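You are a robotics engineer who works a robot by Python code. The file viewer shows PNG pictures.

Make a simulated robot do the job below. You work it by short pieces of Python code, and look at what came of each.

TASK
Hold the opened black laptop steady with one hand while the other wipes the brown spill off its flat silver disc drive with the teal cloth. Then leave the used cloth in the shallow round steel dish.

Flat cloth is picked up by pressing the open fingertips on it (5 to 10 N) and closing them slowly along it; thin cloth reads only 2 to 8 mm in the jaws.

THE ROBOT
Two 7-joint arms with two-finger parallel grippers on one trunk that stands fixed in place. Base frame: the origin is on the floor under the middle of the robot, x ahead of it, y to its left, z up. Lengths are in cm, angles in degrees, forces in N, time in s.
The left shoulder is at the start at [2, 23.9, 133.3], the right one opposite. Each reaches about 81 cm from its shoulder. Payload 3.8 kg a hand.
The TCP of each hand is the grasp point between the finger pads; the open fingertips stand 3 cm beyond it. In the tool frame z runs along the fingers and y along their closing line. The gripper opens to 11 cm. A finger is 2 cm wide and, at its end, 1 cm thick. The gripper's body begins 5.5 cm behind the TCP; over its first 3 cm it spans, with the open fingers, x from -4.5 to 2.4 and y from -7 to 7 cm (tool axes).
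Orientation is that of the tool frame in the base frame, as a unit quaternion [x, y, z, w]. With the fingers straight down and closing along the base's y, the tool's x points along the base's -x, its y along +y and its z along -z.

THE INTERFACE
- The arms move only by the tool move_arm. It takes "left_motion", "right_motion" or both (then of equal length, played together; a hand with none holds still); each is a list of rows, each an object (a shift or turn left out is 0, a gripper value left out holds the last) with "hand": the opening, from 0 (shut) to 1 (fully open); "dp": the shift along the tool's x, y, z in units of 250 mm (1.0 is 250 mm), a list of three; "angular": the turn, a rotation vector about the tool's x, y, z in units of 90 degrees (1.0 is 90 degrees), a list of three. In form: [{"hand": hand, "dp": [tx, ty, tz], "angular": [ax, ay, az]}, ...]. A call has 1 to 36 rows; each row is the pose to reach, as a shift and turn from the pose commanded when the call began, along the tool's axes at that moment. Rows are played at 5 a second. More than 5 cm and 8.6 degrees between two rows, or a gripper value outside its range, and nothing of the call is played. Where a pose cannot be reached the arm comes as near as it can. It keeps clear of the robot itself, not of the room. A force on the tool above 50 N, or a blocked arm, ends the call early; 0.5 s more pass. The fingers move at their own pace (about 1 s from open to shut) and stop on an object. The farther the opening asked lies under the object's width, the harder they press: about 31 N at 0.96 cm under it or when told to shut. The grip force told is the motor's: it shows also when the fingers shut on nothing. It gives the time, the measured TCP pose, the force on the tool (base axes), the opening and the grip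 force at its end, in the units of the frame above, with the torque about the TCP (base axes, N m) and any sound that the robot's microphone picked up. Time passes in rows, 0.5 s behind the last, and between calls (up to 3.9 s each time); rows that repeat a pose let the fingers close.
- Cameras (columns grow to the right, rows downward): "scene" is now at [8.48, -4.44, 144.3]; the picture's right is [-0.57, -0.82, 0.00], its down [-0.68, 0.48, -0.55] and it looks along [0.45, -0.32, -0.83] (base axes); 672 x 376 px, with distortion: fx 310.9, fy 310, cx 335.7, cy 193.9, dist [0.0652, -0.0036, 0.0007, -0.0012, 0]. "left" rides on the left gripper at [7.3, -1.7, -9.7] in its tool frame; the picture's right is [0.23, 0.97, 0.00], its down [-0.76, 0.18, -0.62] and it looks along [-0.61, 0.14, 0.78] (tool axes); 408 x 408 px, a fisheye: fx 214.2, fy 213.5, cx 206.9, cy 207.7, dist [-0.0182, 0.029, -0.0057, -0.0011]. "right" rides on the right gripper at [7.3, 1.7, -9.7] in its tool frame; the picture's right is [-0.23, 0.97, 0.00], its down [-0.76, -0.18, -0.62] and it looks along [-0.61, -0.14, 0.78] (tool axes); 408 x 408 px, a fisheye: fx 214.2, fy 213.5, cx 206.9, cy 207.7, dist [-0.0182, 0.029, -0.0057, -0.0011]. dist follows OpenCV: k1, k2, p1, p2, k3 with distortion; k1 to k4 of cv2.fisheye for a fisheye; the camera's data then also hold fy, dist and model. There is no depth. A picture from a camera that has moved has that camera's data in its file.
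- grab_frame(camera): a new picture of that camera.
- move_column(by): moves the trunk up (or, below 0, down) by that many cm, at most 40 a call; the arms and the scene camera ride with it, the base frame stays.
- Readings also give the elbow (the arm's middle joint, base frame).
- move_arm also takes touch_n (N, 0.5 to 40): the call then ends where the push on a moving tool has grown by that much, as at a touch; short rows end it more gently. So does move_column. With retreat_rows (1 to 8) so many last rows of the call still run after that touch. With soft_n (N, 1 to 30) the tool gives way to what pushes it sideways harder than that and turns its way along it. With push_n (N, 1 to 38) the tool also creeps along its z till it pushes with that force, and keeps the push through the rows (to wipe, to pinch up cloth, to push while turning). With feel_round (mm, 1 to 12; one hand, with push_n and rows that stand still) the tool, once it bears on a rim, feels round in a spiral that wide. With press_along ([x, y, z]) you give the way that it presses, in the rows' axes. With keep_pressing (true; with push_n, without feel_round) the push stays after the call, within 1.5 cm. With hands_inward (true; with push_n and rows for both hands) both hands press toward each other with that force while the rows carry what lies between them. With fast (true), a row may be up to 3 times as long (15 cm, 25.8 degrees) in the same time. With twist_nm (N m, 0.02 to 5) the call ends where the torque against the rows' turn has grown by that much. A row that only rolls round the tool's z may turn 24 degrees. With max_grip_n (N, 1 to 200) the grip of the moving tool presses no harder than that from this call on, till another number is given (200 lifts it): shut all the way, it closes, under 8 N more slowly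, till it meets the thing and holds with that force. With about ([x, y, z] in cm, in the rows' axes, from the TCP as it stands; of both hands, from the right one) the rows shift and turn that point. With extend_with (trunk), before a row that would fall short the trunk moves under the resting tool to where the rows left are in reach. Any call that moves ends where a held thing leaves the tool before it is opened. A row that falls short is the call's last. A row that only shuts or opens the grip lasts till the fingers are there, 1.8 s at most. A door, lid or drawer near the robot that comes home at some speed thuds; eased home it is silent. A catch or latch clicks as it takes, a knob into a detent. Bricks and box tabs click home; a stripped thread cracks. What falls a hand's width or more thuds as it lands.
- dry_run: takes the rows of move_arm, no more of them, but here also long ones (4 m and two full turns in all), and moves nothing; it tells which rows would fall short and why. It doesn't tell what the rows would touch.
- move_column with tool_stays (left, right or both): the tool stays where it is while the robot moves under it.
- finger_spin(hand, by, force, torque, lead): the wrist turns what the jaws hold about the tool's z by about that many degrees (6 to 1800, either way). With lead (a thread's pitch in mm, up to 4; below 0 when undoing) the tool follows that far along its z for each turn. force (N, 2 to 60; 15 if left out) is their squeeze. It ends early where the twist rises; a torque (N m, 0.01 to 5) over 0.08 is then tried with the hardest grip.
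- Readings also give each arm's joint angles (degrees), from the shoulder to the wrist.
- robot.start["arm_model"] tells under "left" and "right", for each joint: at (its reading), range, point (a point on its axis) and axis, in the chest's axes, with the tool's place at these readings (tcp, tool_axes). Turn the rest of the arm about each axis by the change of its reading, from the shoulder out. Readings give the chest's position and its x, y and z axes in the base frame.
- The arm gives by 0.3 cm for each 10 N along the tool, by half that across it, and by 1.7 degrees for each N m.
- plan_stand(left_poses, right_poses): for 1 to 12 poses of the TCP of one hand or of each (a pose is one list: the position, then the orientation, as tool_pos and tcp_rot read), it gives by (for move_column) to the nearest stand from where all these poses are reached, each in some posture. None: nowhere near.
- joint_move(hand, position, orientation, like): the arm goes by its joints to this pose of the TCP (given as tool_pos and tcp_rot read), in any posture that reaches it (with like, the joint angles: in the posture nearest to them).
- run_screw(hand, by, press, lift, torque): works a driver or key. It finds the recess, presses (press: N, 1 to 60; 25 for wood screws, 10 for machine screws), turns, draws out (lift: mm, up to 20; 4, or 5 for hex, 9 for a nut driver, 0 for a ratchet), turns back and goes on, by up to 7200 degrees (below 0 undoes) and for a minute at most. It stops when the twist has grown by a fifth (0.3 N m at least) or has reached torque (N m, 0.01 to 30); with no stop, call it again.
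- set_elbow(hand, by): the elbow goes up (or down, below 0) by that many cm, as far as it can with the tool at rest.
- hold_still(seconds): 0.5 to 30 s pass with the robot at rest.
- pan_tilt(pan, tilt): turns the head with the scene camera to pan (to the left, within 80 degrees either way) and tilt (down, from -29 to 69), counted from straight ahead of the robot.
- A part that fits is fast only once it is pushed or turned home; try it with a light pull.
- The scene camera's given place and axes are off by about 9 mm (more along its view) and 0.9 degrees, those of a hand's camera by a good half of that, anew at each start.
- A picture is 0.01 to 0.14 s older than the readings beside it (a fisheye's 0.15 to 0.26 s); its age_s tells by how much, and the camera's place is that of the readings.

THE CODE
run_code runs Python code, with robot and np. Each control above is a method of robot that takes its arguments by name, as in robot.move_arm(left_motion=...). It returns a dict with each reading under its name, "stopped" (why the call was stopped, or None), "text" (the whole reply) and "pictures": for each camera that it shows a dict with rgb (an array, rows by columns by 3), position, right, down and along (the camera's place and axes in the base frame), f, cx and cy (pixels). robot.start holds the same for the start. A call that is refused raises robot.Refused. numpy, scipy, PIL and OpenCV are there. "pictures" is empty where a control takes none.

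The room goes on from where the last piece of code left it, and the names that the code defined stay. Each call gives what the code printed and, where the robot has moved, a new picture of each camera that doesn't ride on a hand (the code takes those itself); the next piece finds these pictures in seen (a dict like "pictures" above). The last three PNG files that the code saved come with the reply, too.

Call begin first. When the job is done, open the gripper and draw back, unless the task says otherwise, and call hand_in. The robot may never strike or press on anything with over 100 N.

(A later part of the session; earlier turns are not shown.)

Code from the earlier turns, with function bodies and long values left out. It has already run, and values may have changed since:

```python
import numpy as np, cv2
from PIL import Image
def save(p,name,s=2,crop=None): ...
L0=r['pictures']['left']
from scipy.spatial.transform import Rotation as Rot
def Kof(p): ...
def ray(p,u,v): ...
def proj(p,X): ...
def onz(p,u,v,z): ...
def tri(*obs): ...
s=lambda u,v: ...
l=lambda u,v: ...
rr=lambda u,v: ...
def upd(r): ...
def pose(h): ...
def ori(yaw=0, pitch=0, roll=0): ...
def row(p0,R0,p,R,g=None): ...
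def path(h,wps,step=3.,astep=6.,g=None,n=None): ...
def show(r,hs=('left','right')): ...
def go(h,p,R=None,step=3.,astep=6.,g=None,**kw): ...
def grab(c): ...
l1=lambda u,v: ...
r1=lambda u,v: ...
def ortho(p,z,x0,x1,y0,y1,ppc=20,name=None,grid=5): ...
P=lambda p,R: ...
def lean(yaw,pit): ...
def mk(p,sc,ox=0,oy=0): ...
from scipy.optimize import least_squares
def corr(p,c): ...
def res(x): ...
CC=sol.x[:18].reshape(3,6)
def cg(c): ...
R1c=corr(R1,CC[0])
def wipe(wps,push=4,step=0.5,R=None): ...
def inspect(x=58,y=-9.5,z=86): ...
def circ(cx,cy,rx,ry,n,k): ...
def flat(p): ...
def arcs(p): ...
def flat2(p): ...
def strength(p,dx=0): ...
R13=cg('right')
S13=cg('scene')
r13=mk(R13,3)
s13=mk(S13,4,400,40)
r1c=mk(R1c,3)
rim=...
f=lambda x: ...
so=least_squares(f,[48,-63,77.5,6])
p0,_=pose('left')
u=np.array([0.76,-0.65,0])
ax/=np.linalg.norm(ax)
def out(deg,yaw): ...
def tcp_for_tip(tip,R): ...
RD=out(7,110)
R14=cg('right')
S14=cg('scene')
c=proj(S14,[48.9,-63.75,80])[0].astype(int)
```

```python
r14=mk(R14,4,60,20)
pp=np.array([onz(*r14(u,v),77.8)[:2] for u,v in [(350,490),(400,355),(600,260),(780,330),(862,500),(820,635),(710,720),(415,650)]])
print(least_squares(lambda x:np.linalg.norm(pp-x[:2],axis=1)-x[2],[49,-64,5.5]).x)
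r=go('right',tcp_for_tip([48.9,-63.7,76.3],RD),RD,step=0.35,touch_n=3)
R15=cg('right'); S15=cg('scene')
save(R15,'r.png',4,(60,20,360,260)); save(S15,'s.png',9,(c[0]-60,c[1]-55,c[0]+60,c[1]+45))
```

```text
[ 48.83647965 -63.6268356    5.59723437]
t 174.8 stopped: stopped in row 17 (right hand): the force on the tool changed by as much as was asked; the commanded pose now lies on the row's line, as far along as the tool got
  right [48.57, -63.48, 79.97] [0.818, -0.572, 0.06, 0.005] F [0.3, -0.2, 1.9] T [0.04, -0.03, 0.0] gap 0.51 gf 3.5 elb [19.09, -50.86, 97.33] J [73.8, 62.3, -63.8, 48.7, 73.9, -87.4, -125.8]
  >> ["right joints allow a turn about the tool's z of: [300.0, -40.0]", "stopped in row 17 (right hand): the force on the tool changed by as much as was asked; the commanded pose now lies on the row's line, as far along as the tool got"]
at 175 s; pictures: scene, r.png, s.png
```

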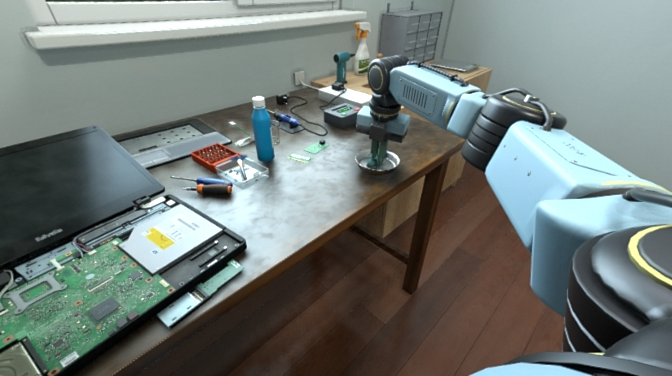

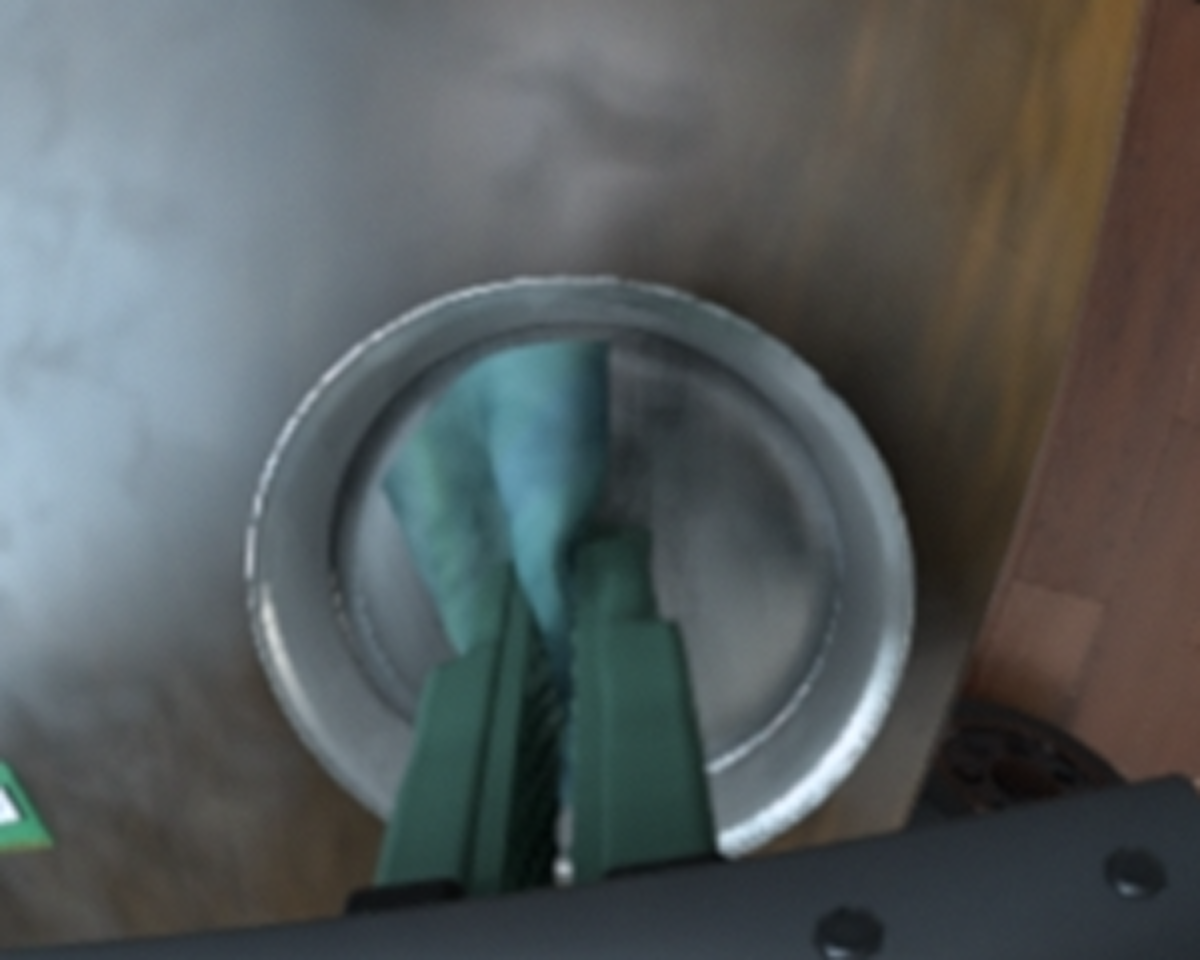

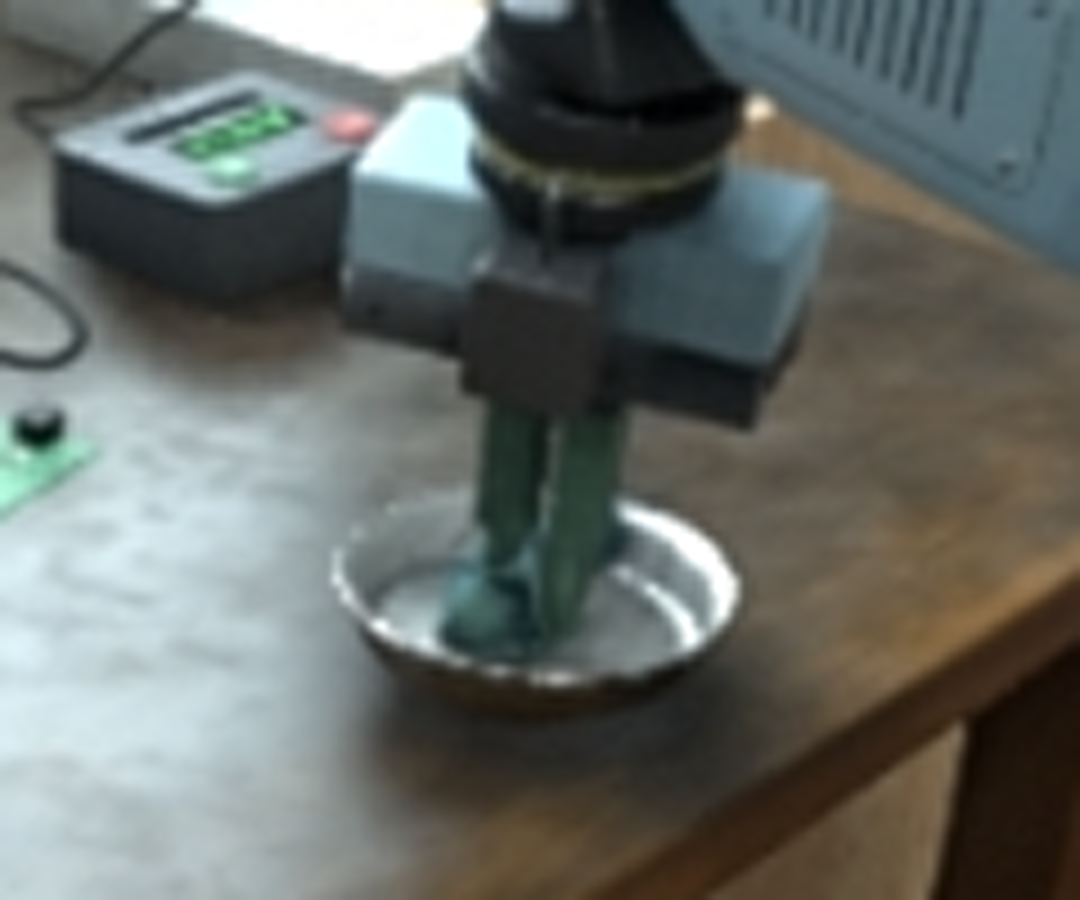

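```python
p0,R0_=pose('right')
rows=[row(p0,R0_,p0+np.array([-0.5,0,0.2])*(i+1)/5,R0_,g) for i,g in enumerate([0.1,0.18,0.26,0.34,0.42])]
rows+=[rows[-1]]*3
r=upd(robot.move_arm(right_motion=rows)); show(r,('right',))
R15=cg('right'); S15=cg('scene')
save(R15,'r.png',4,(60,20,360,260)); save(S15,'s.png',9,(c[0]-60,c[1]-55,c[0]+60,c[1]+45))
```

```text
t 176.5 stopped: None
  right [48.14, -63.45, 80.24] [0.818, -0.572, 0.06, 0.005] F [-0.1, -0.7, 0.1] T [-0.02, 0.03, -0.02] gap 4.63 gf 0.0 elb [18.39, -51.55, 97.53] J [73.3, 63.4, -63.6, 50.6, 74.2, -87.7, -125.1]
  >> ["right joints allow a turn about the tool's z of: [300.0, -40.0]"]
at 177 s; pictures: scene, r.png, s.png
```

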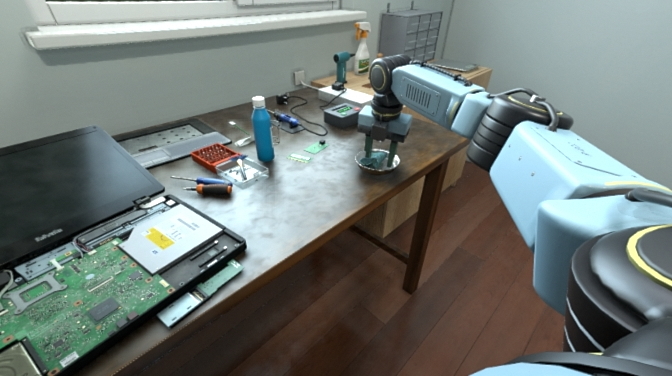

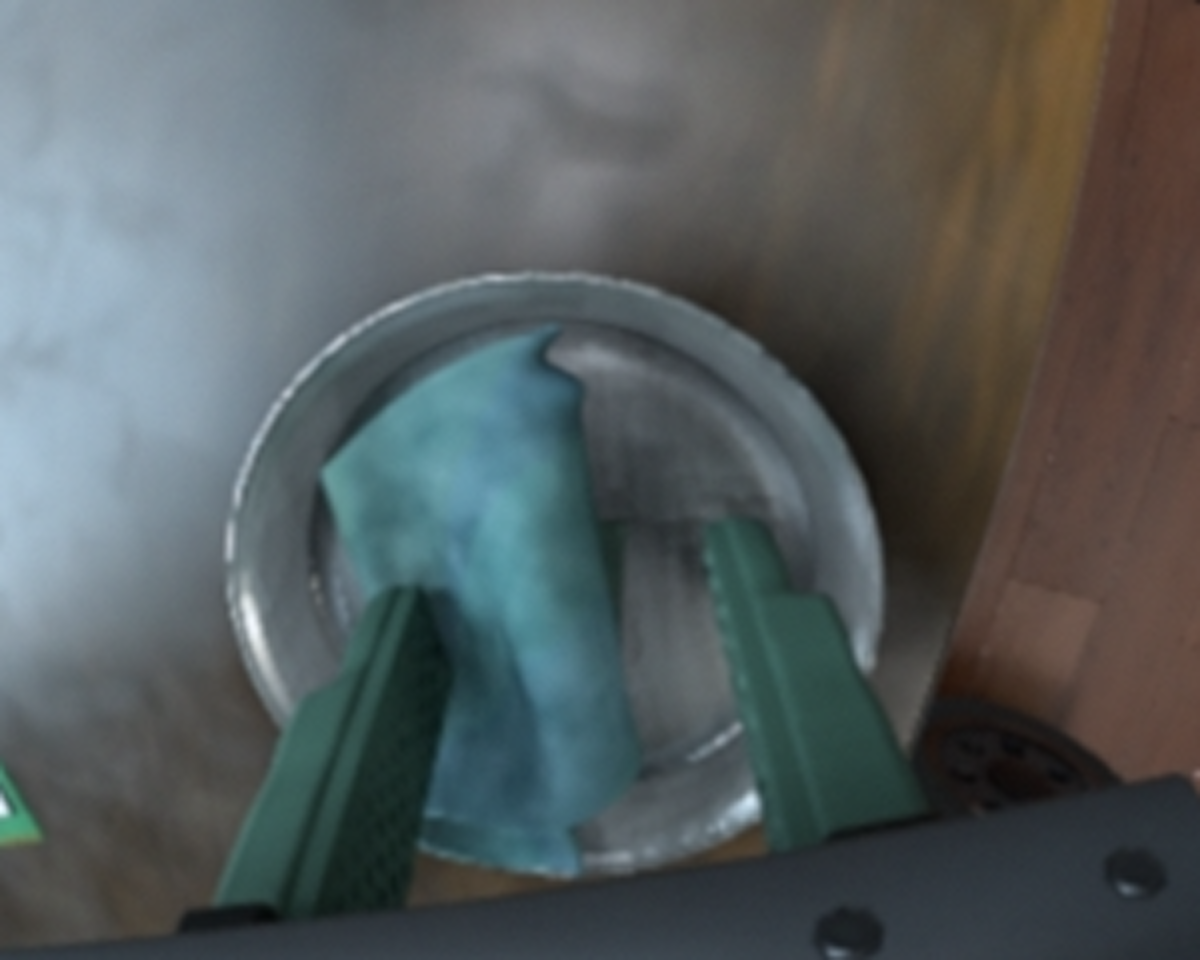

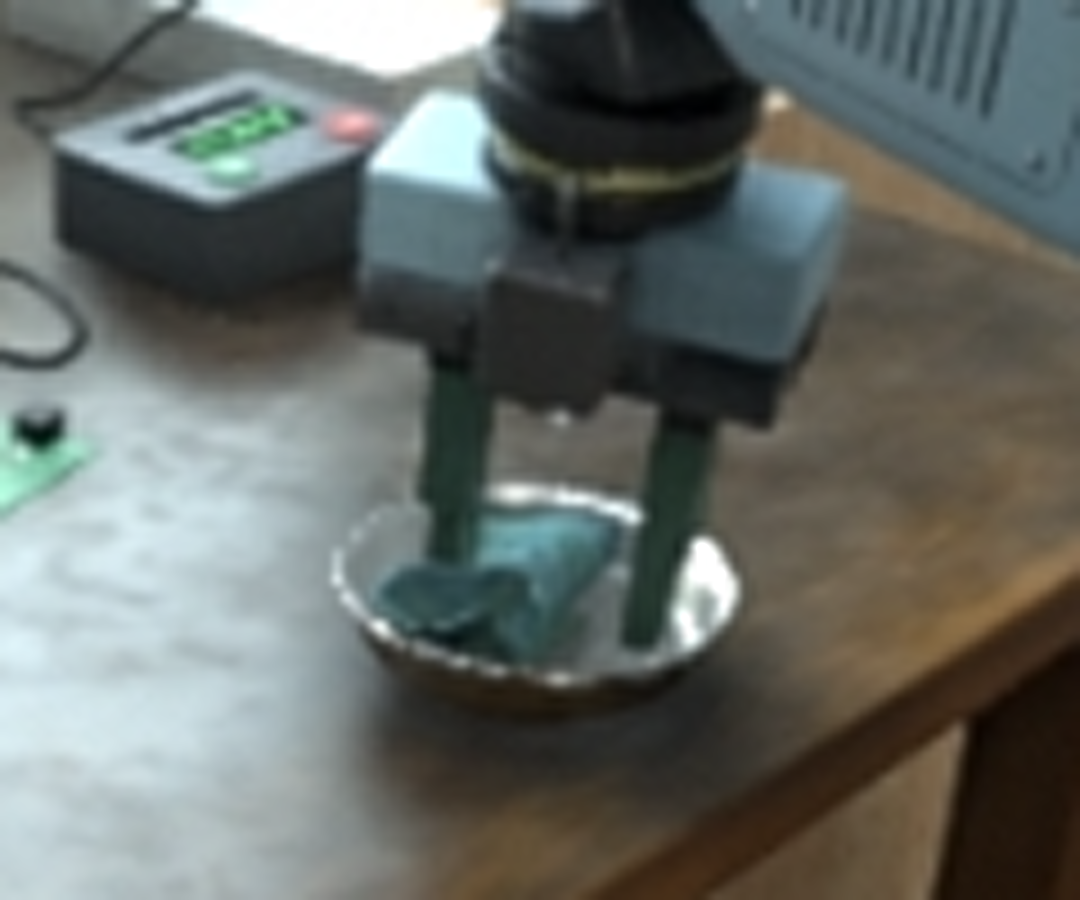

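```python
p0,_=pose('right')
go('right',p0+np.array([-0.3,0.2,4]),RD,step=0.4)
go('right',[47.5,-62,88],RD,step=1.0,g=1.0)
robot.hold_still(seconds=2)
R16=cg('right'); S16=cg('scene')
save(R16,'r.png',5,(90,20,330,220)); save(S16,'s.png',9,(c[0]-60,c[1]-55,c[0]+60,c[1]+45))
ortho(R16,77.5,40,58,-73,-55,45,'l.png',grid=2)
```

```text
t 179.0 stopped: None
  right [47.92, -63.38, 84.2] [0.817, -0.573, 0.062, 0.004] F [-0.4, 0.1, 0.4] T [0.03, -0.02, 0.04] gap 4.63 gf 0.0 elb [17.81, -51.95, 98.92] J [77.3, 64.5, -62.5, 53.0, 72.9, -93.0, -124.3]
  >> ["right joints allow a turn about the tool's z of: [300.0, -40.0]"]
t 180.4 stopped: None
  right [47.35, -61.72, 87.97] [0.818, -0.572, 0.061, 0.009] F [0.4, 0.6, -0.4] T [0.01, 0.0, 0.0] gap 11.03 gf 0.1 elb [17.87, -52.44, 99.77] J [80.6, 65.6, -61.4, 58.1, 71.9, -98.9, -121.2]
  >> ["right joints allow a turn about the tool's z of: [300.0, -50.0]"]
at 182 s; pictures: scene, r.png, s.png, l.png
```

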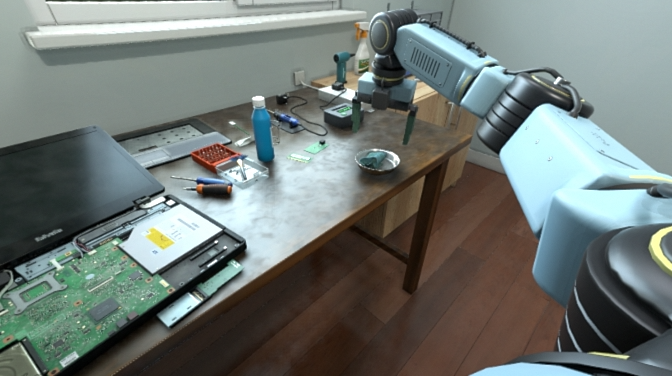

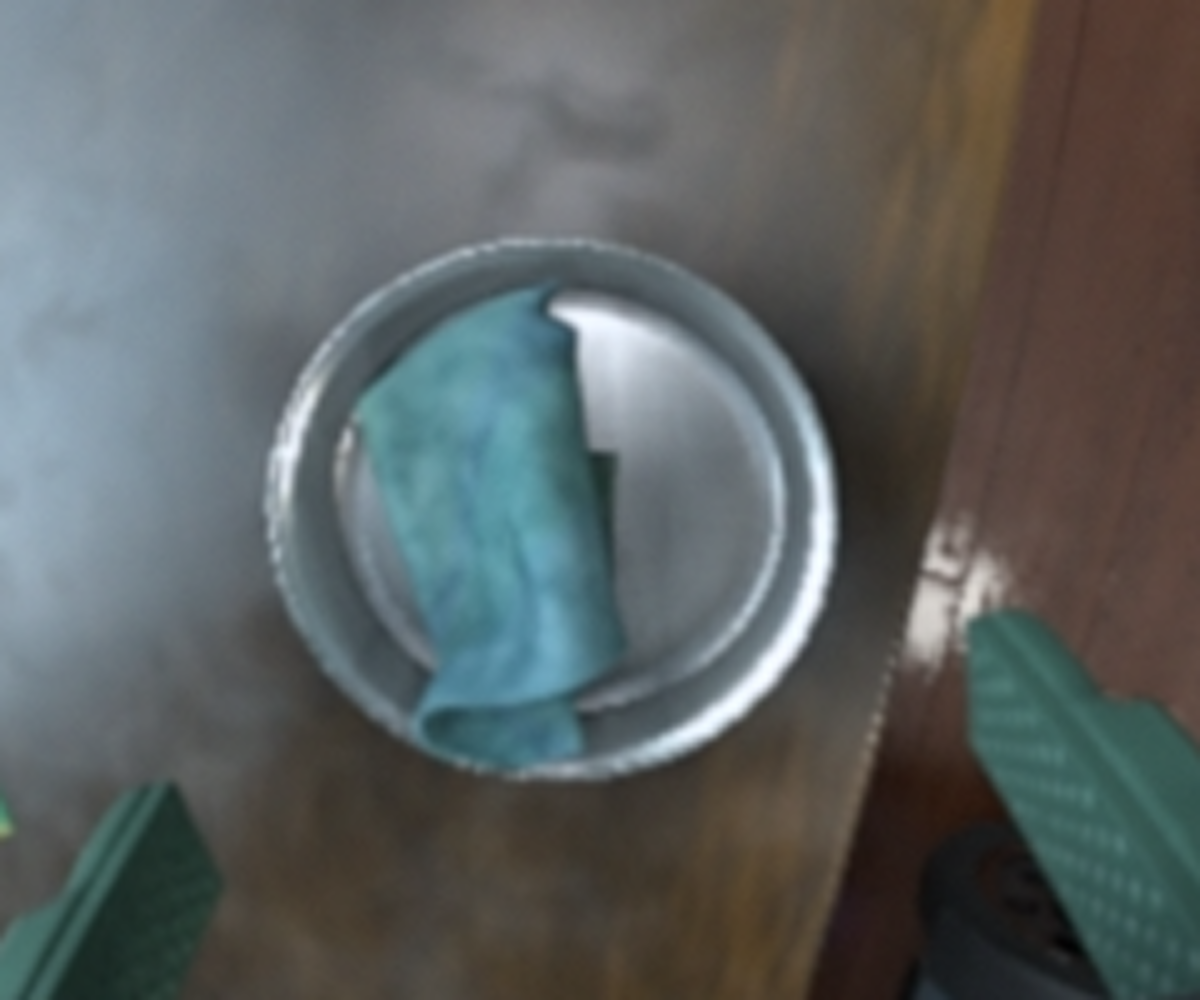

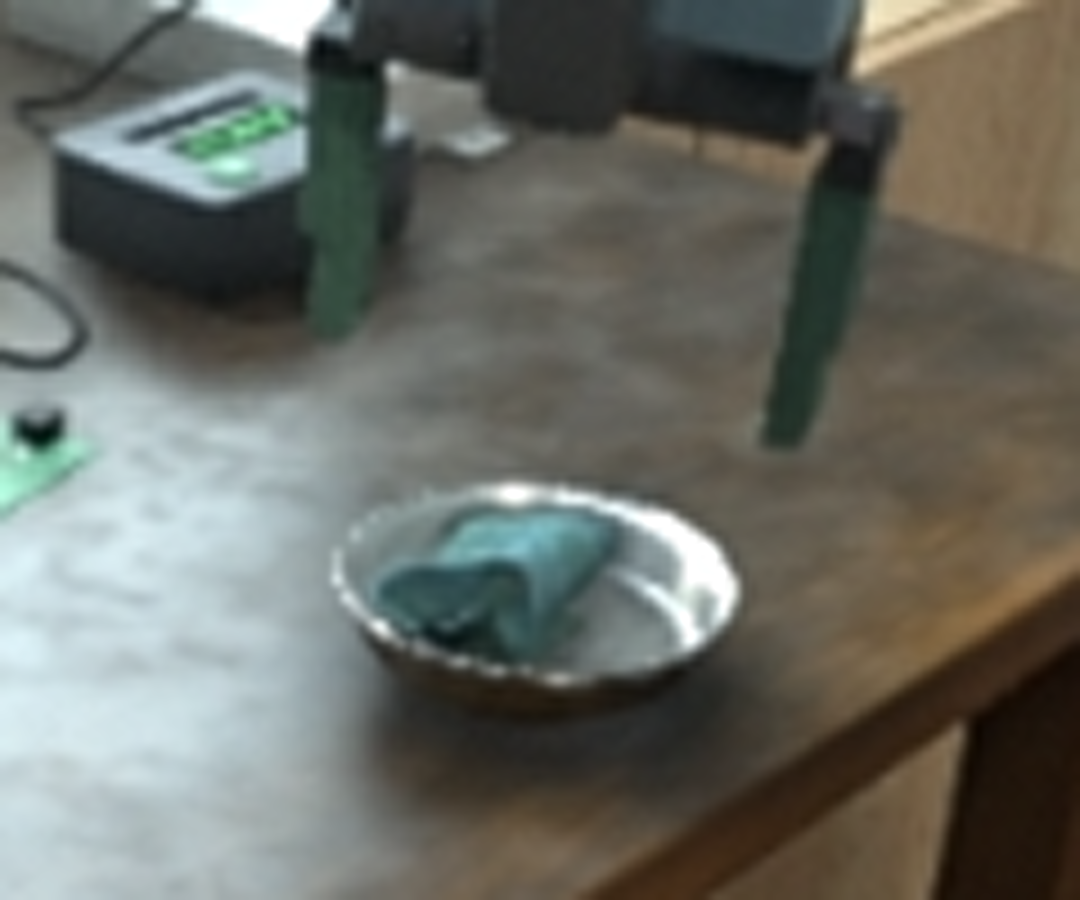

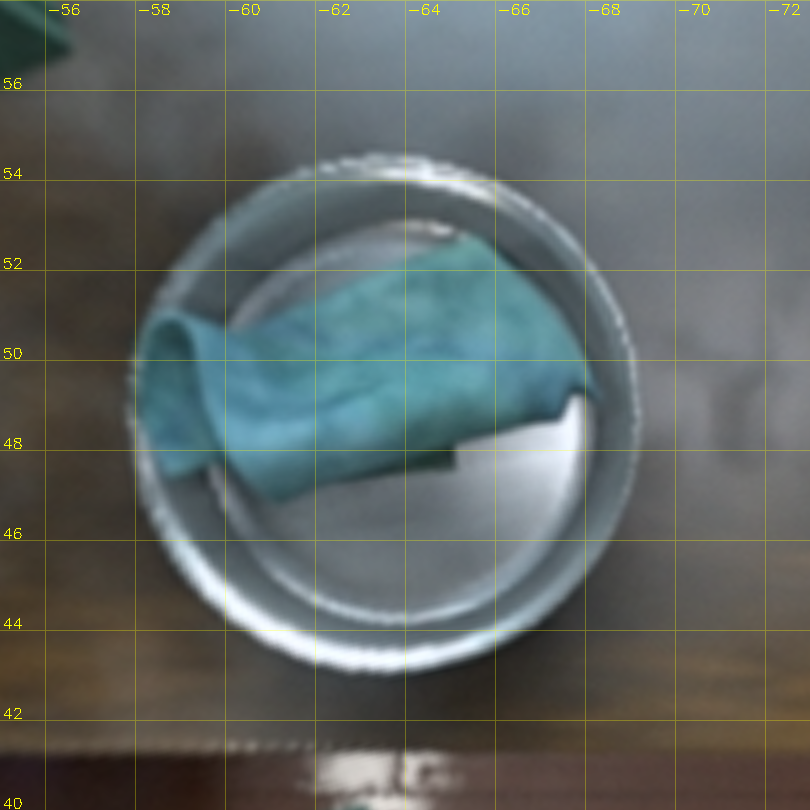

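```python
rows=path('right',[([42,-52,94],ori(80)),([36,-42,96],ori(20))],step=2.5,astep=6)
print(robot.dry_run(right_motion=rows)['text'])
r=upd(robot.move_arm(right_motion=rows)); show(r,('right',))
go('left',[52,-8,93],ori(0),g=1.0,step=2.5)
L17=cg('left')
save(L17,'l.png',4,(50,30,360,260))
a=ortho(corr(L0,CC[1]),77,40,72,-36,18,15); b=ortho(L17,77,40,72,-36,18,15)
Image.fromarray(np.vstack([a,b])).save('r.png')
go('left',[36,22,98],ori(0),step=3)
r=upd(robot.pan_tilt(pan=-22,tilt=36)); show(r)
S17=cg('scene'); save(S17,'s.png',2.4)
```

```text
every row is in reach
t 186.2 stopped: None
  right [36.17, -42.15, 96.05] [-0.175, 0.985, 0.002, -0.002] F [-0.3, 0.0, 1.0] T [-0.04, -0.02, 0.01] gap 11.03 gf 0.1 elb [12.16, -54.68, 102.12] J [82.0, 75.9, -55.9, 108.5, 97.2, -115.6, 13.6]
  >> ["right joints allow a turn about the tool's z of: [150.0, -180.0]"]
t 189.3 stopped: None
  left [51.97, -7.92, 92.89] [-0.001, 1.0, -0.001, -0.001] F [0.3, -0.1, 0.4] T [0.0, 0.0, 0.03] gap 11.01 gf 0.0 elb [32.2, 14.04, 107.61] J [100.8, -12.1, -88.9, 41.4, -82.0, 97.1, -125.8]
  >> ["left joints allow a turn about the tool's z of: [40.0, -300.0]"]
t 192.1 stopped: None
  left [36.06, 21.94, 98.05] [-0.001, 1.0, -0.001, 0.002] F [0.3, 0.3, -0.5] T [-0.03, 0.03, 0.01] gap 11.01 gf 0.1 elb [22.95, 47.74, 108.45] J [106.9, 52.2, -81.1, 117.6, -70.1, 104.2, -111.1]
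  >> ["left joints allow a turn about the tool's z of: [60.0, -290.0]"]
t 193.3 stopped: None
  left [36.05, 21.91, 98.06] [0.0, 1.0, 0.0, 0.001] F [-0.3, -0.6, 0.2] T [0.01, 0.01, 0.03] gap 11.01 gf 0.1 elb [23.28, 47.52, 108.72] J [106.9, 52.1, -81.2, 117.5, -70.0, 104.3, -111.1]
  right [36.12, -42.16, 96.01] [-0.175, 0.985, 0.002, -0.001] F [-0.3, -0.1, -0.3] T [-0.02, -0.02, 0.01] gap 11.03 gf 0.1 elb [12.35, -54.61, 102.11] J [81.7, 76.0, -56.0, 108.7, 97.1, -115.3, 13.6]
at 193 s; pictures: scene, l.png, r.png, s.png
```

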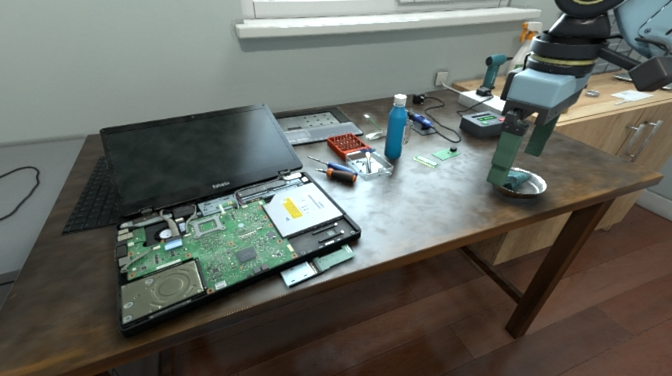

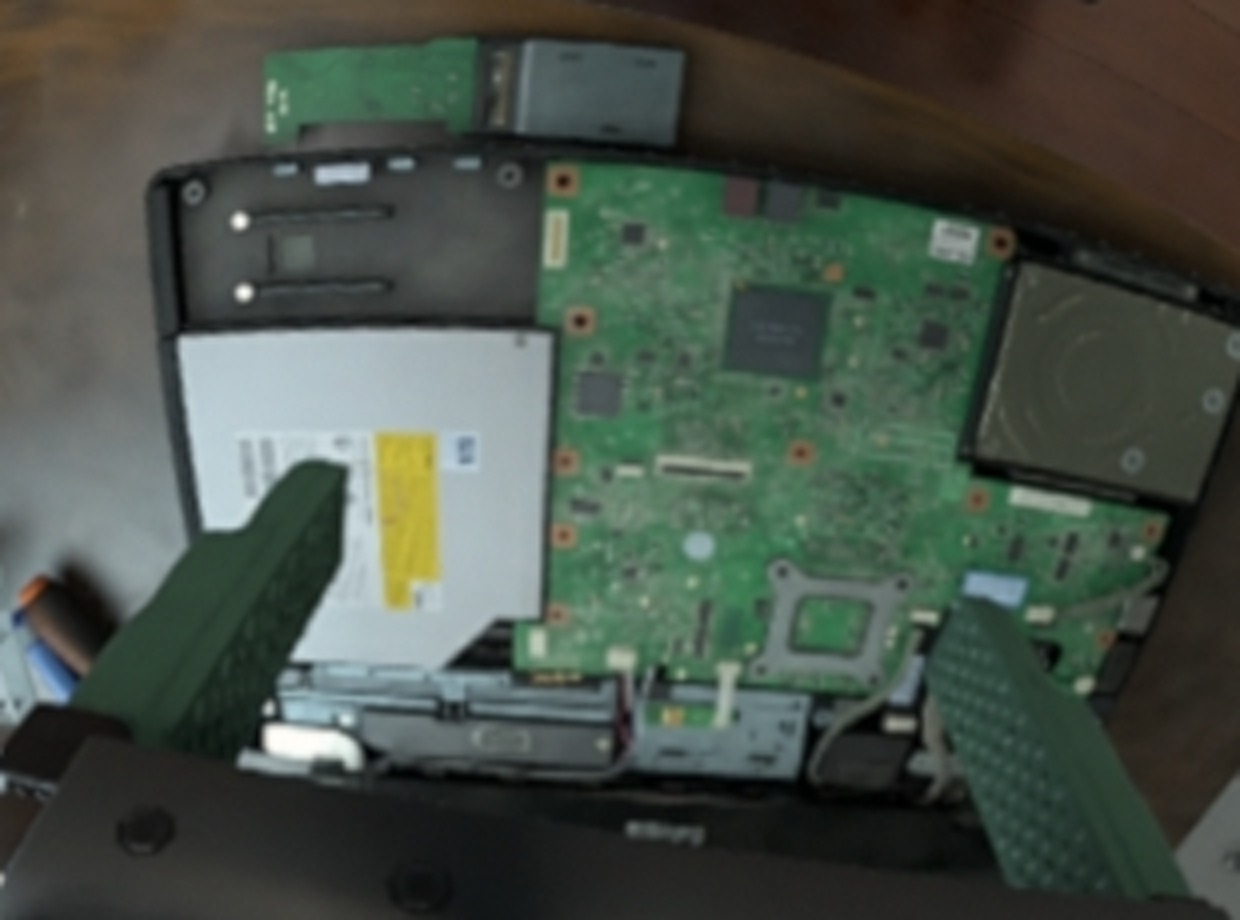

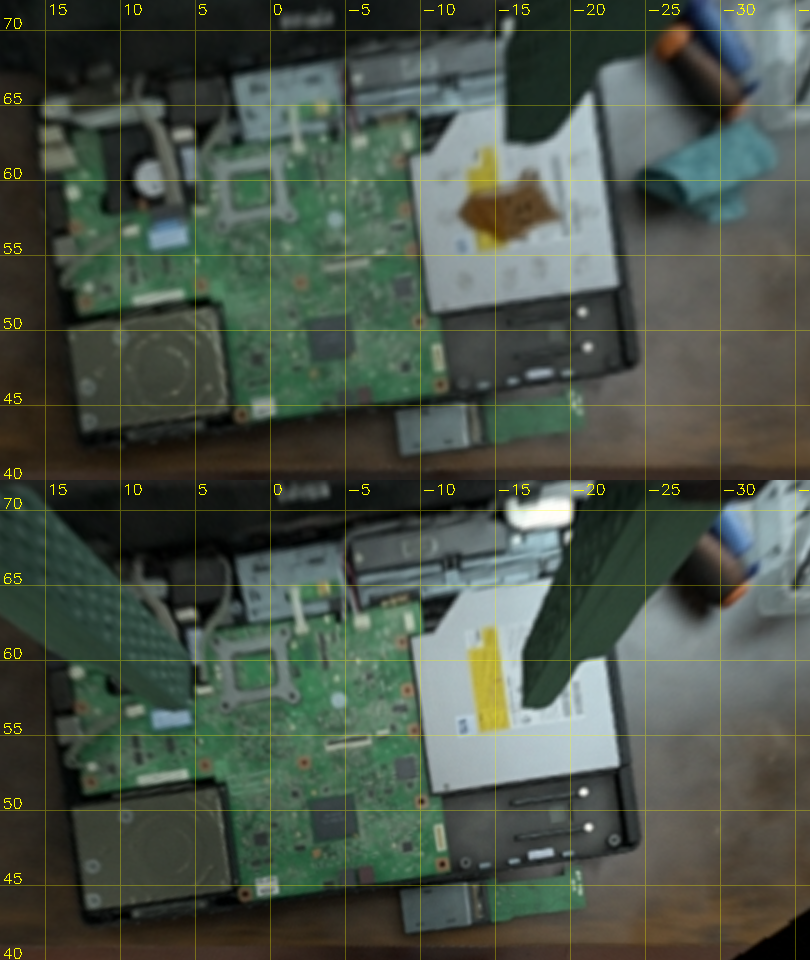

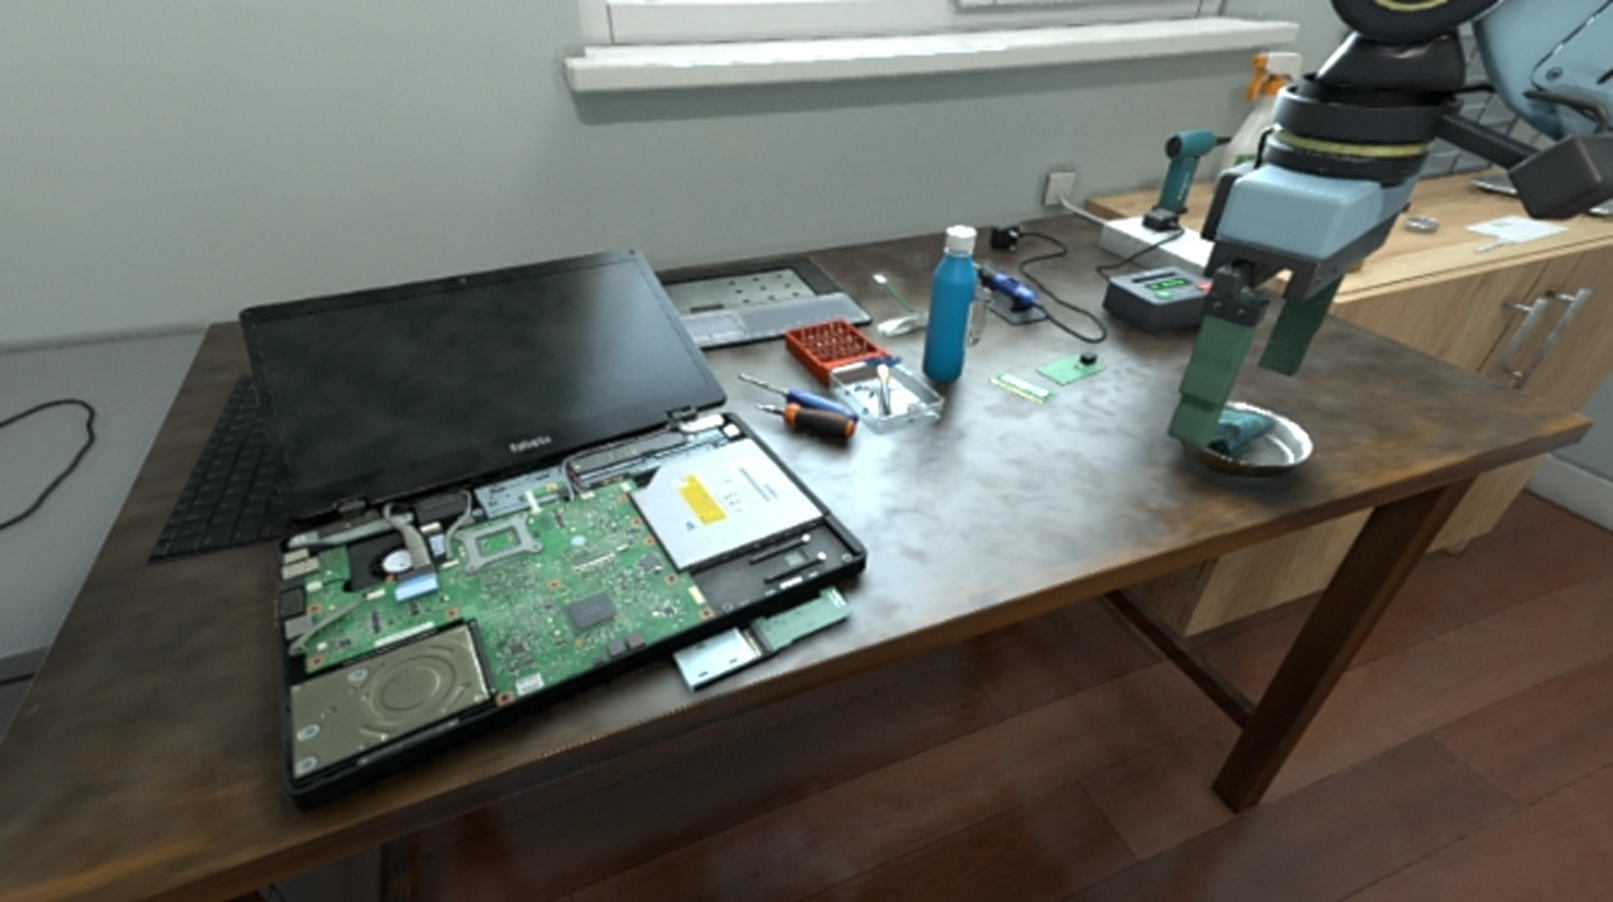

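Request:
hand_in()

```text
Handed in.
```

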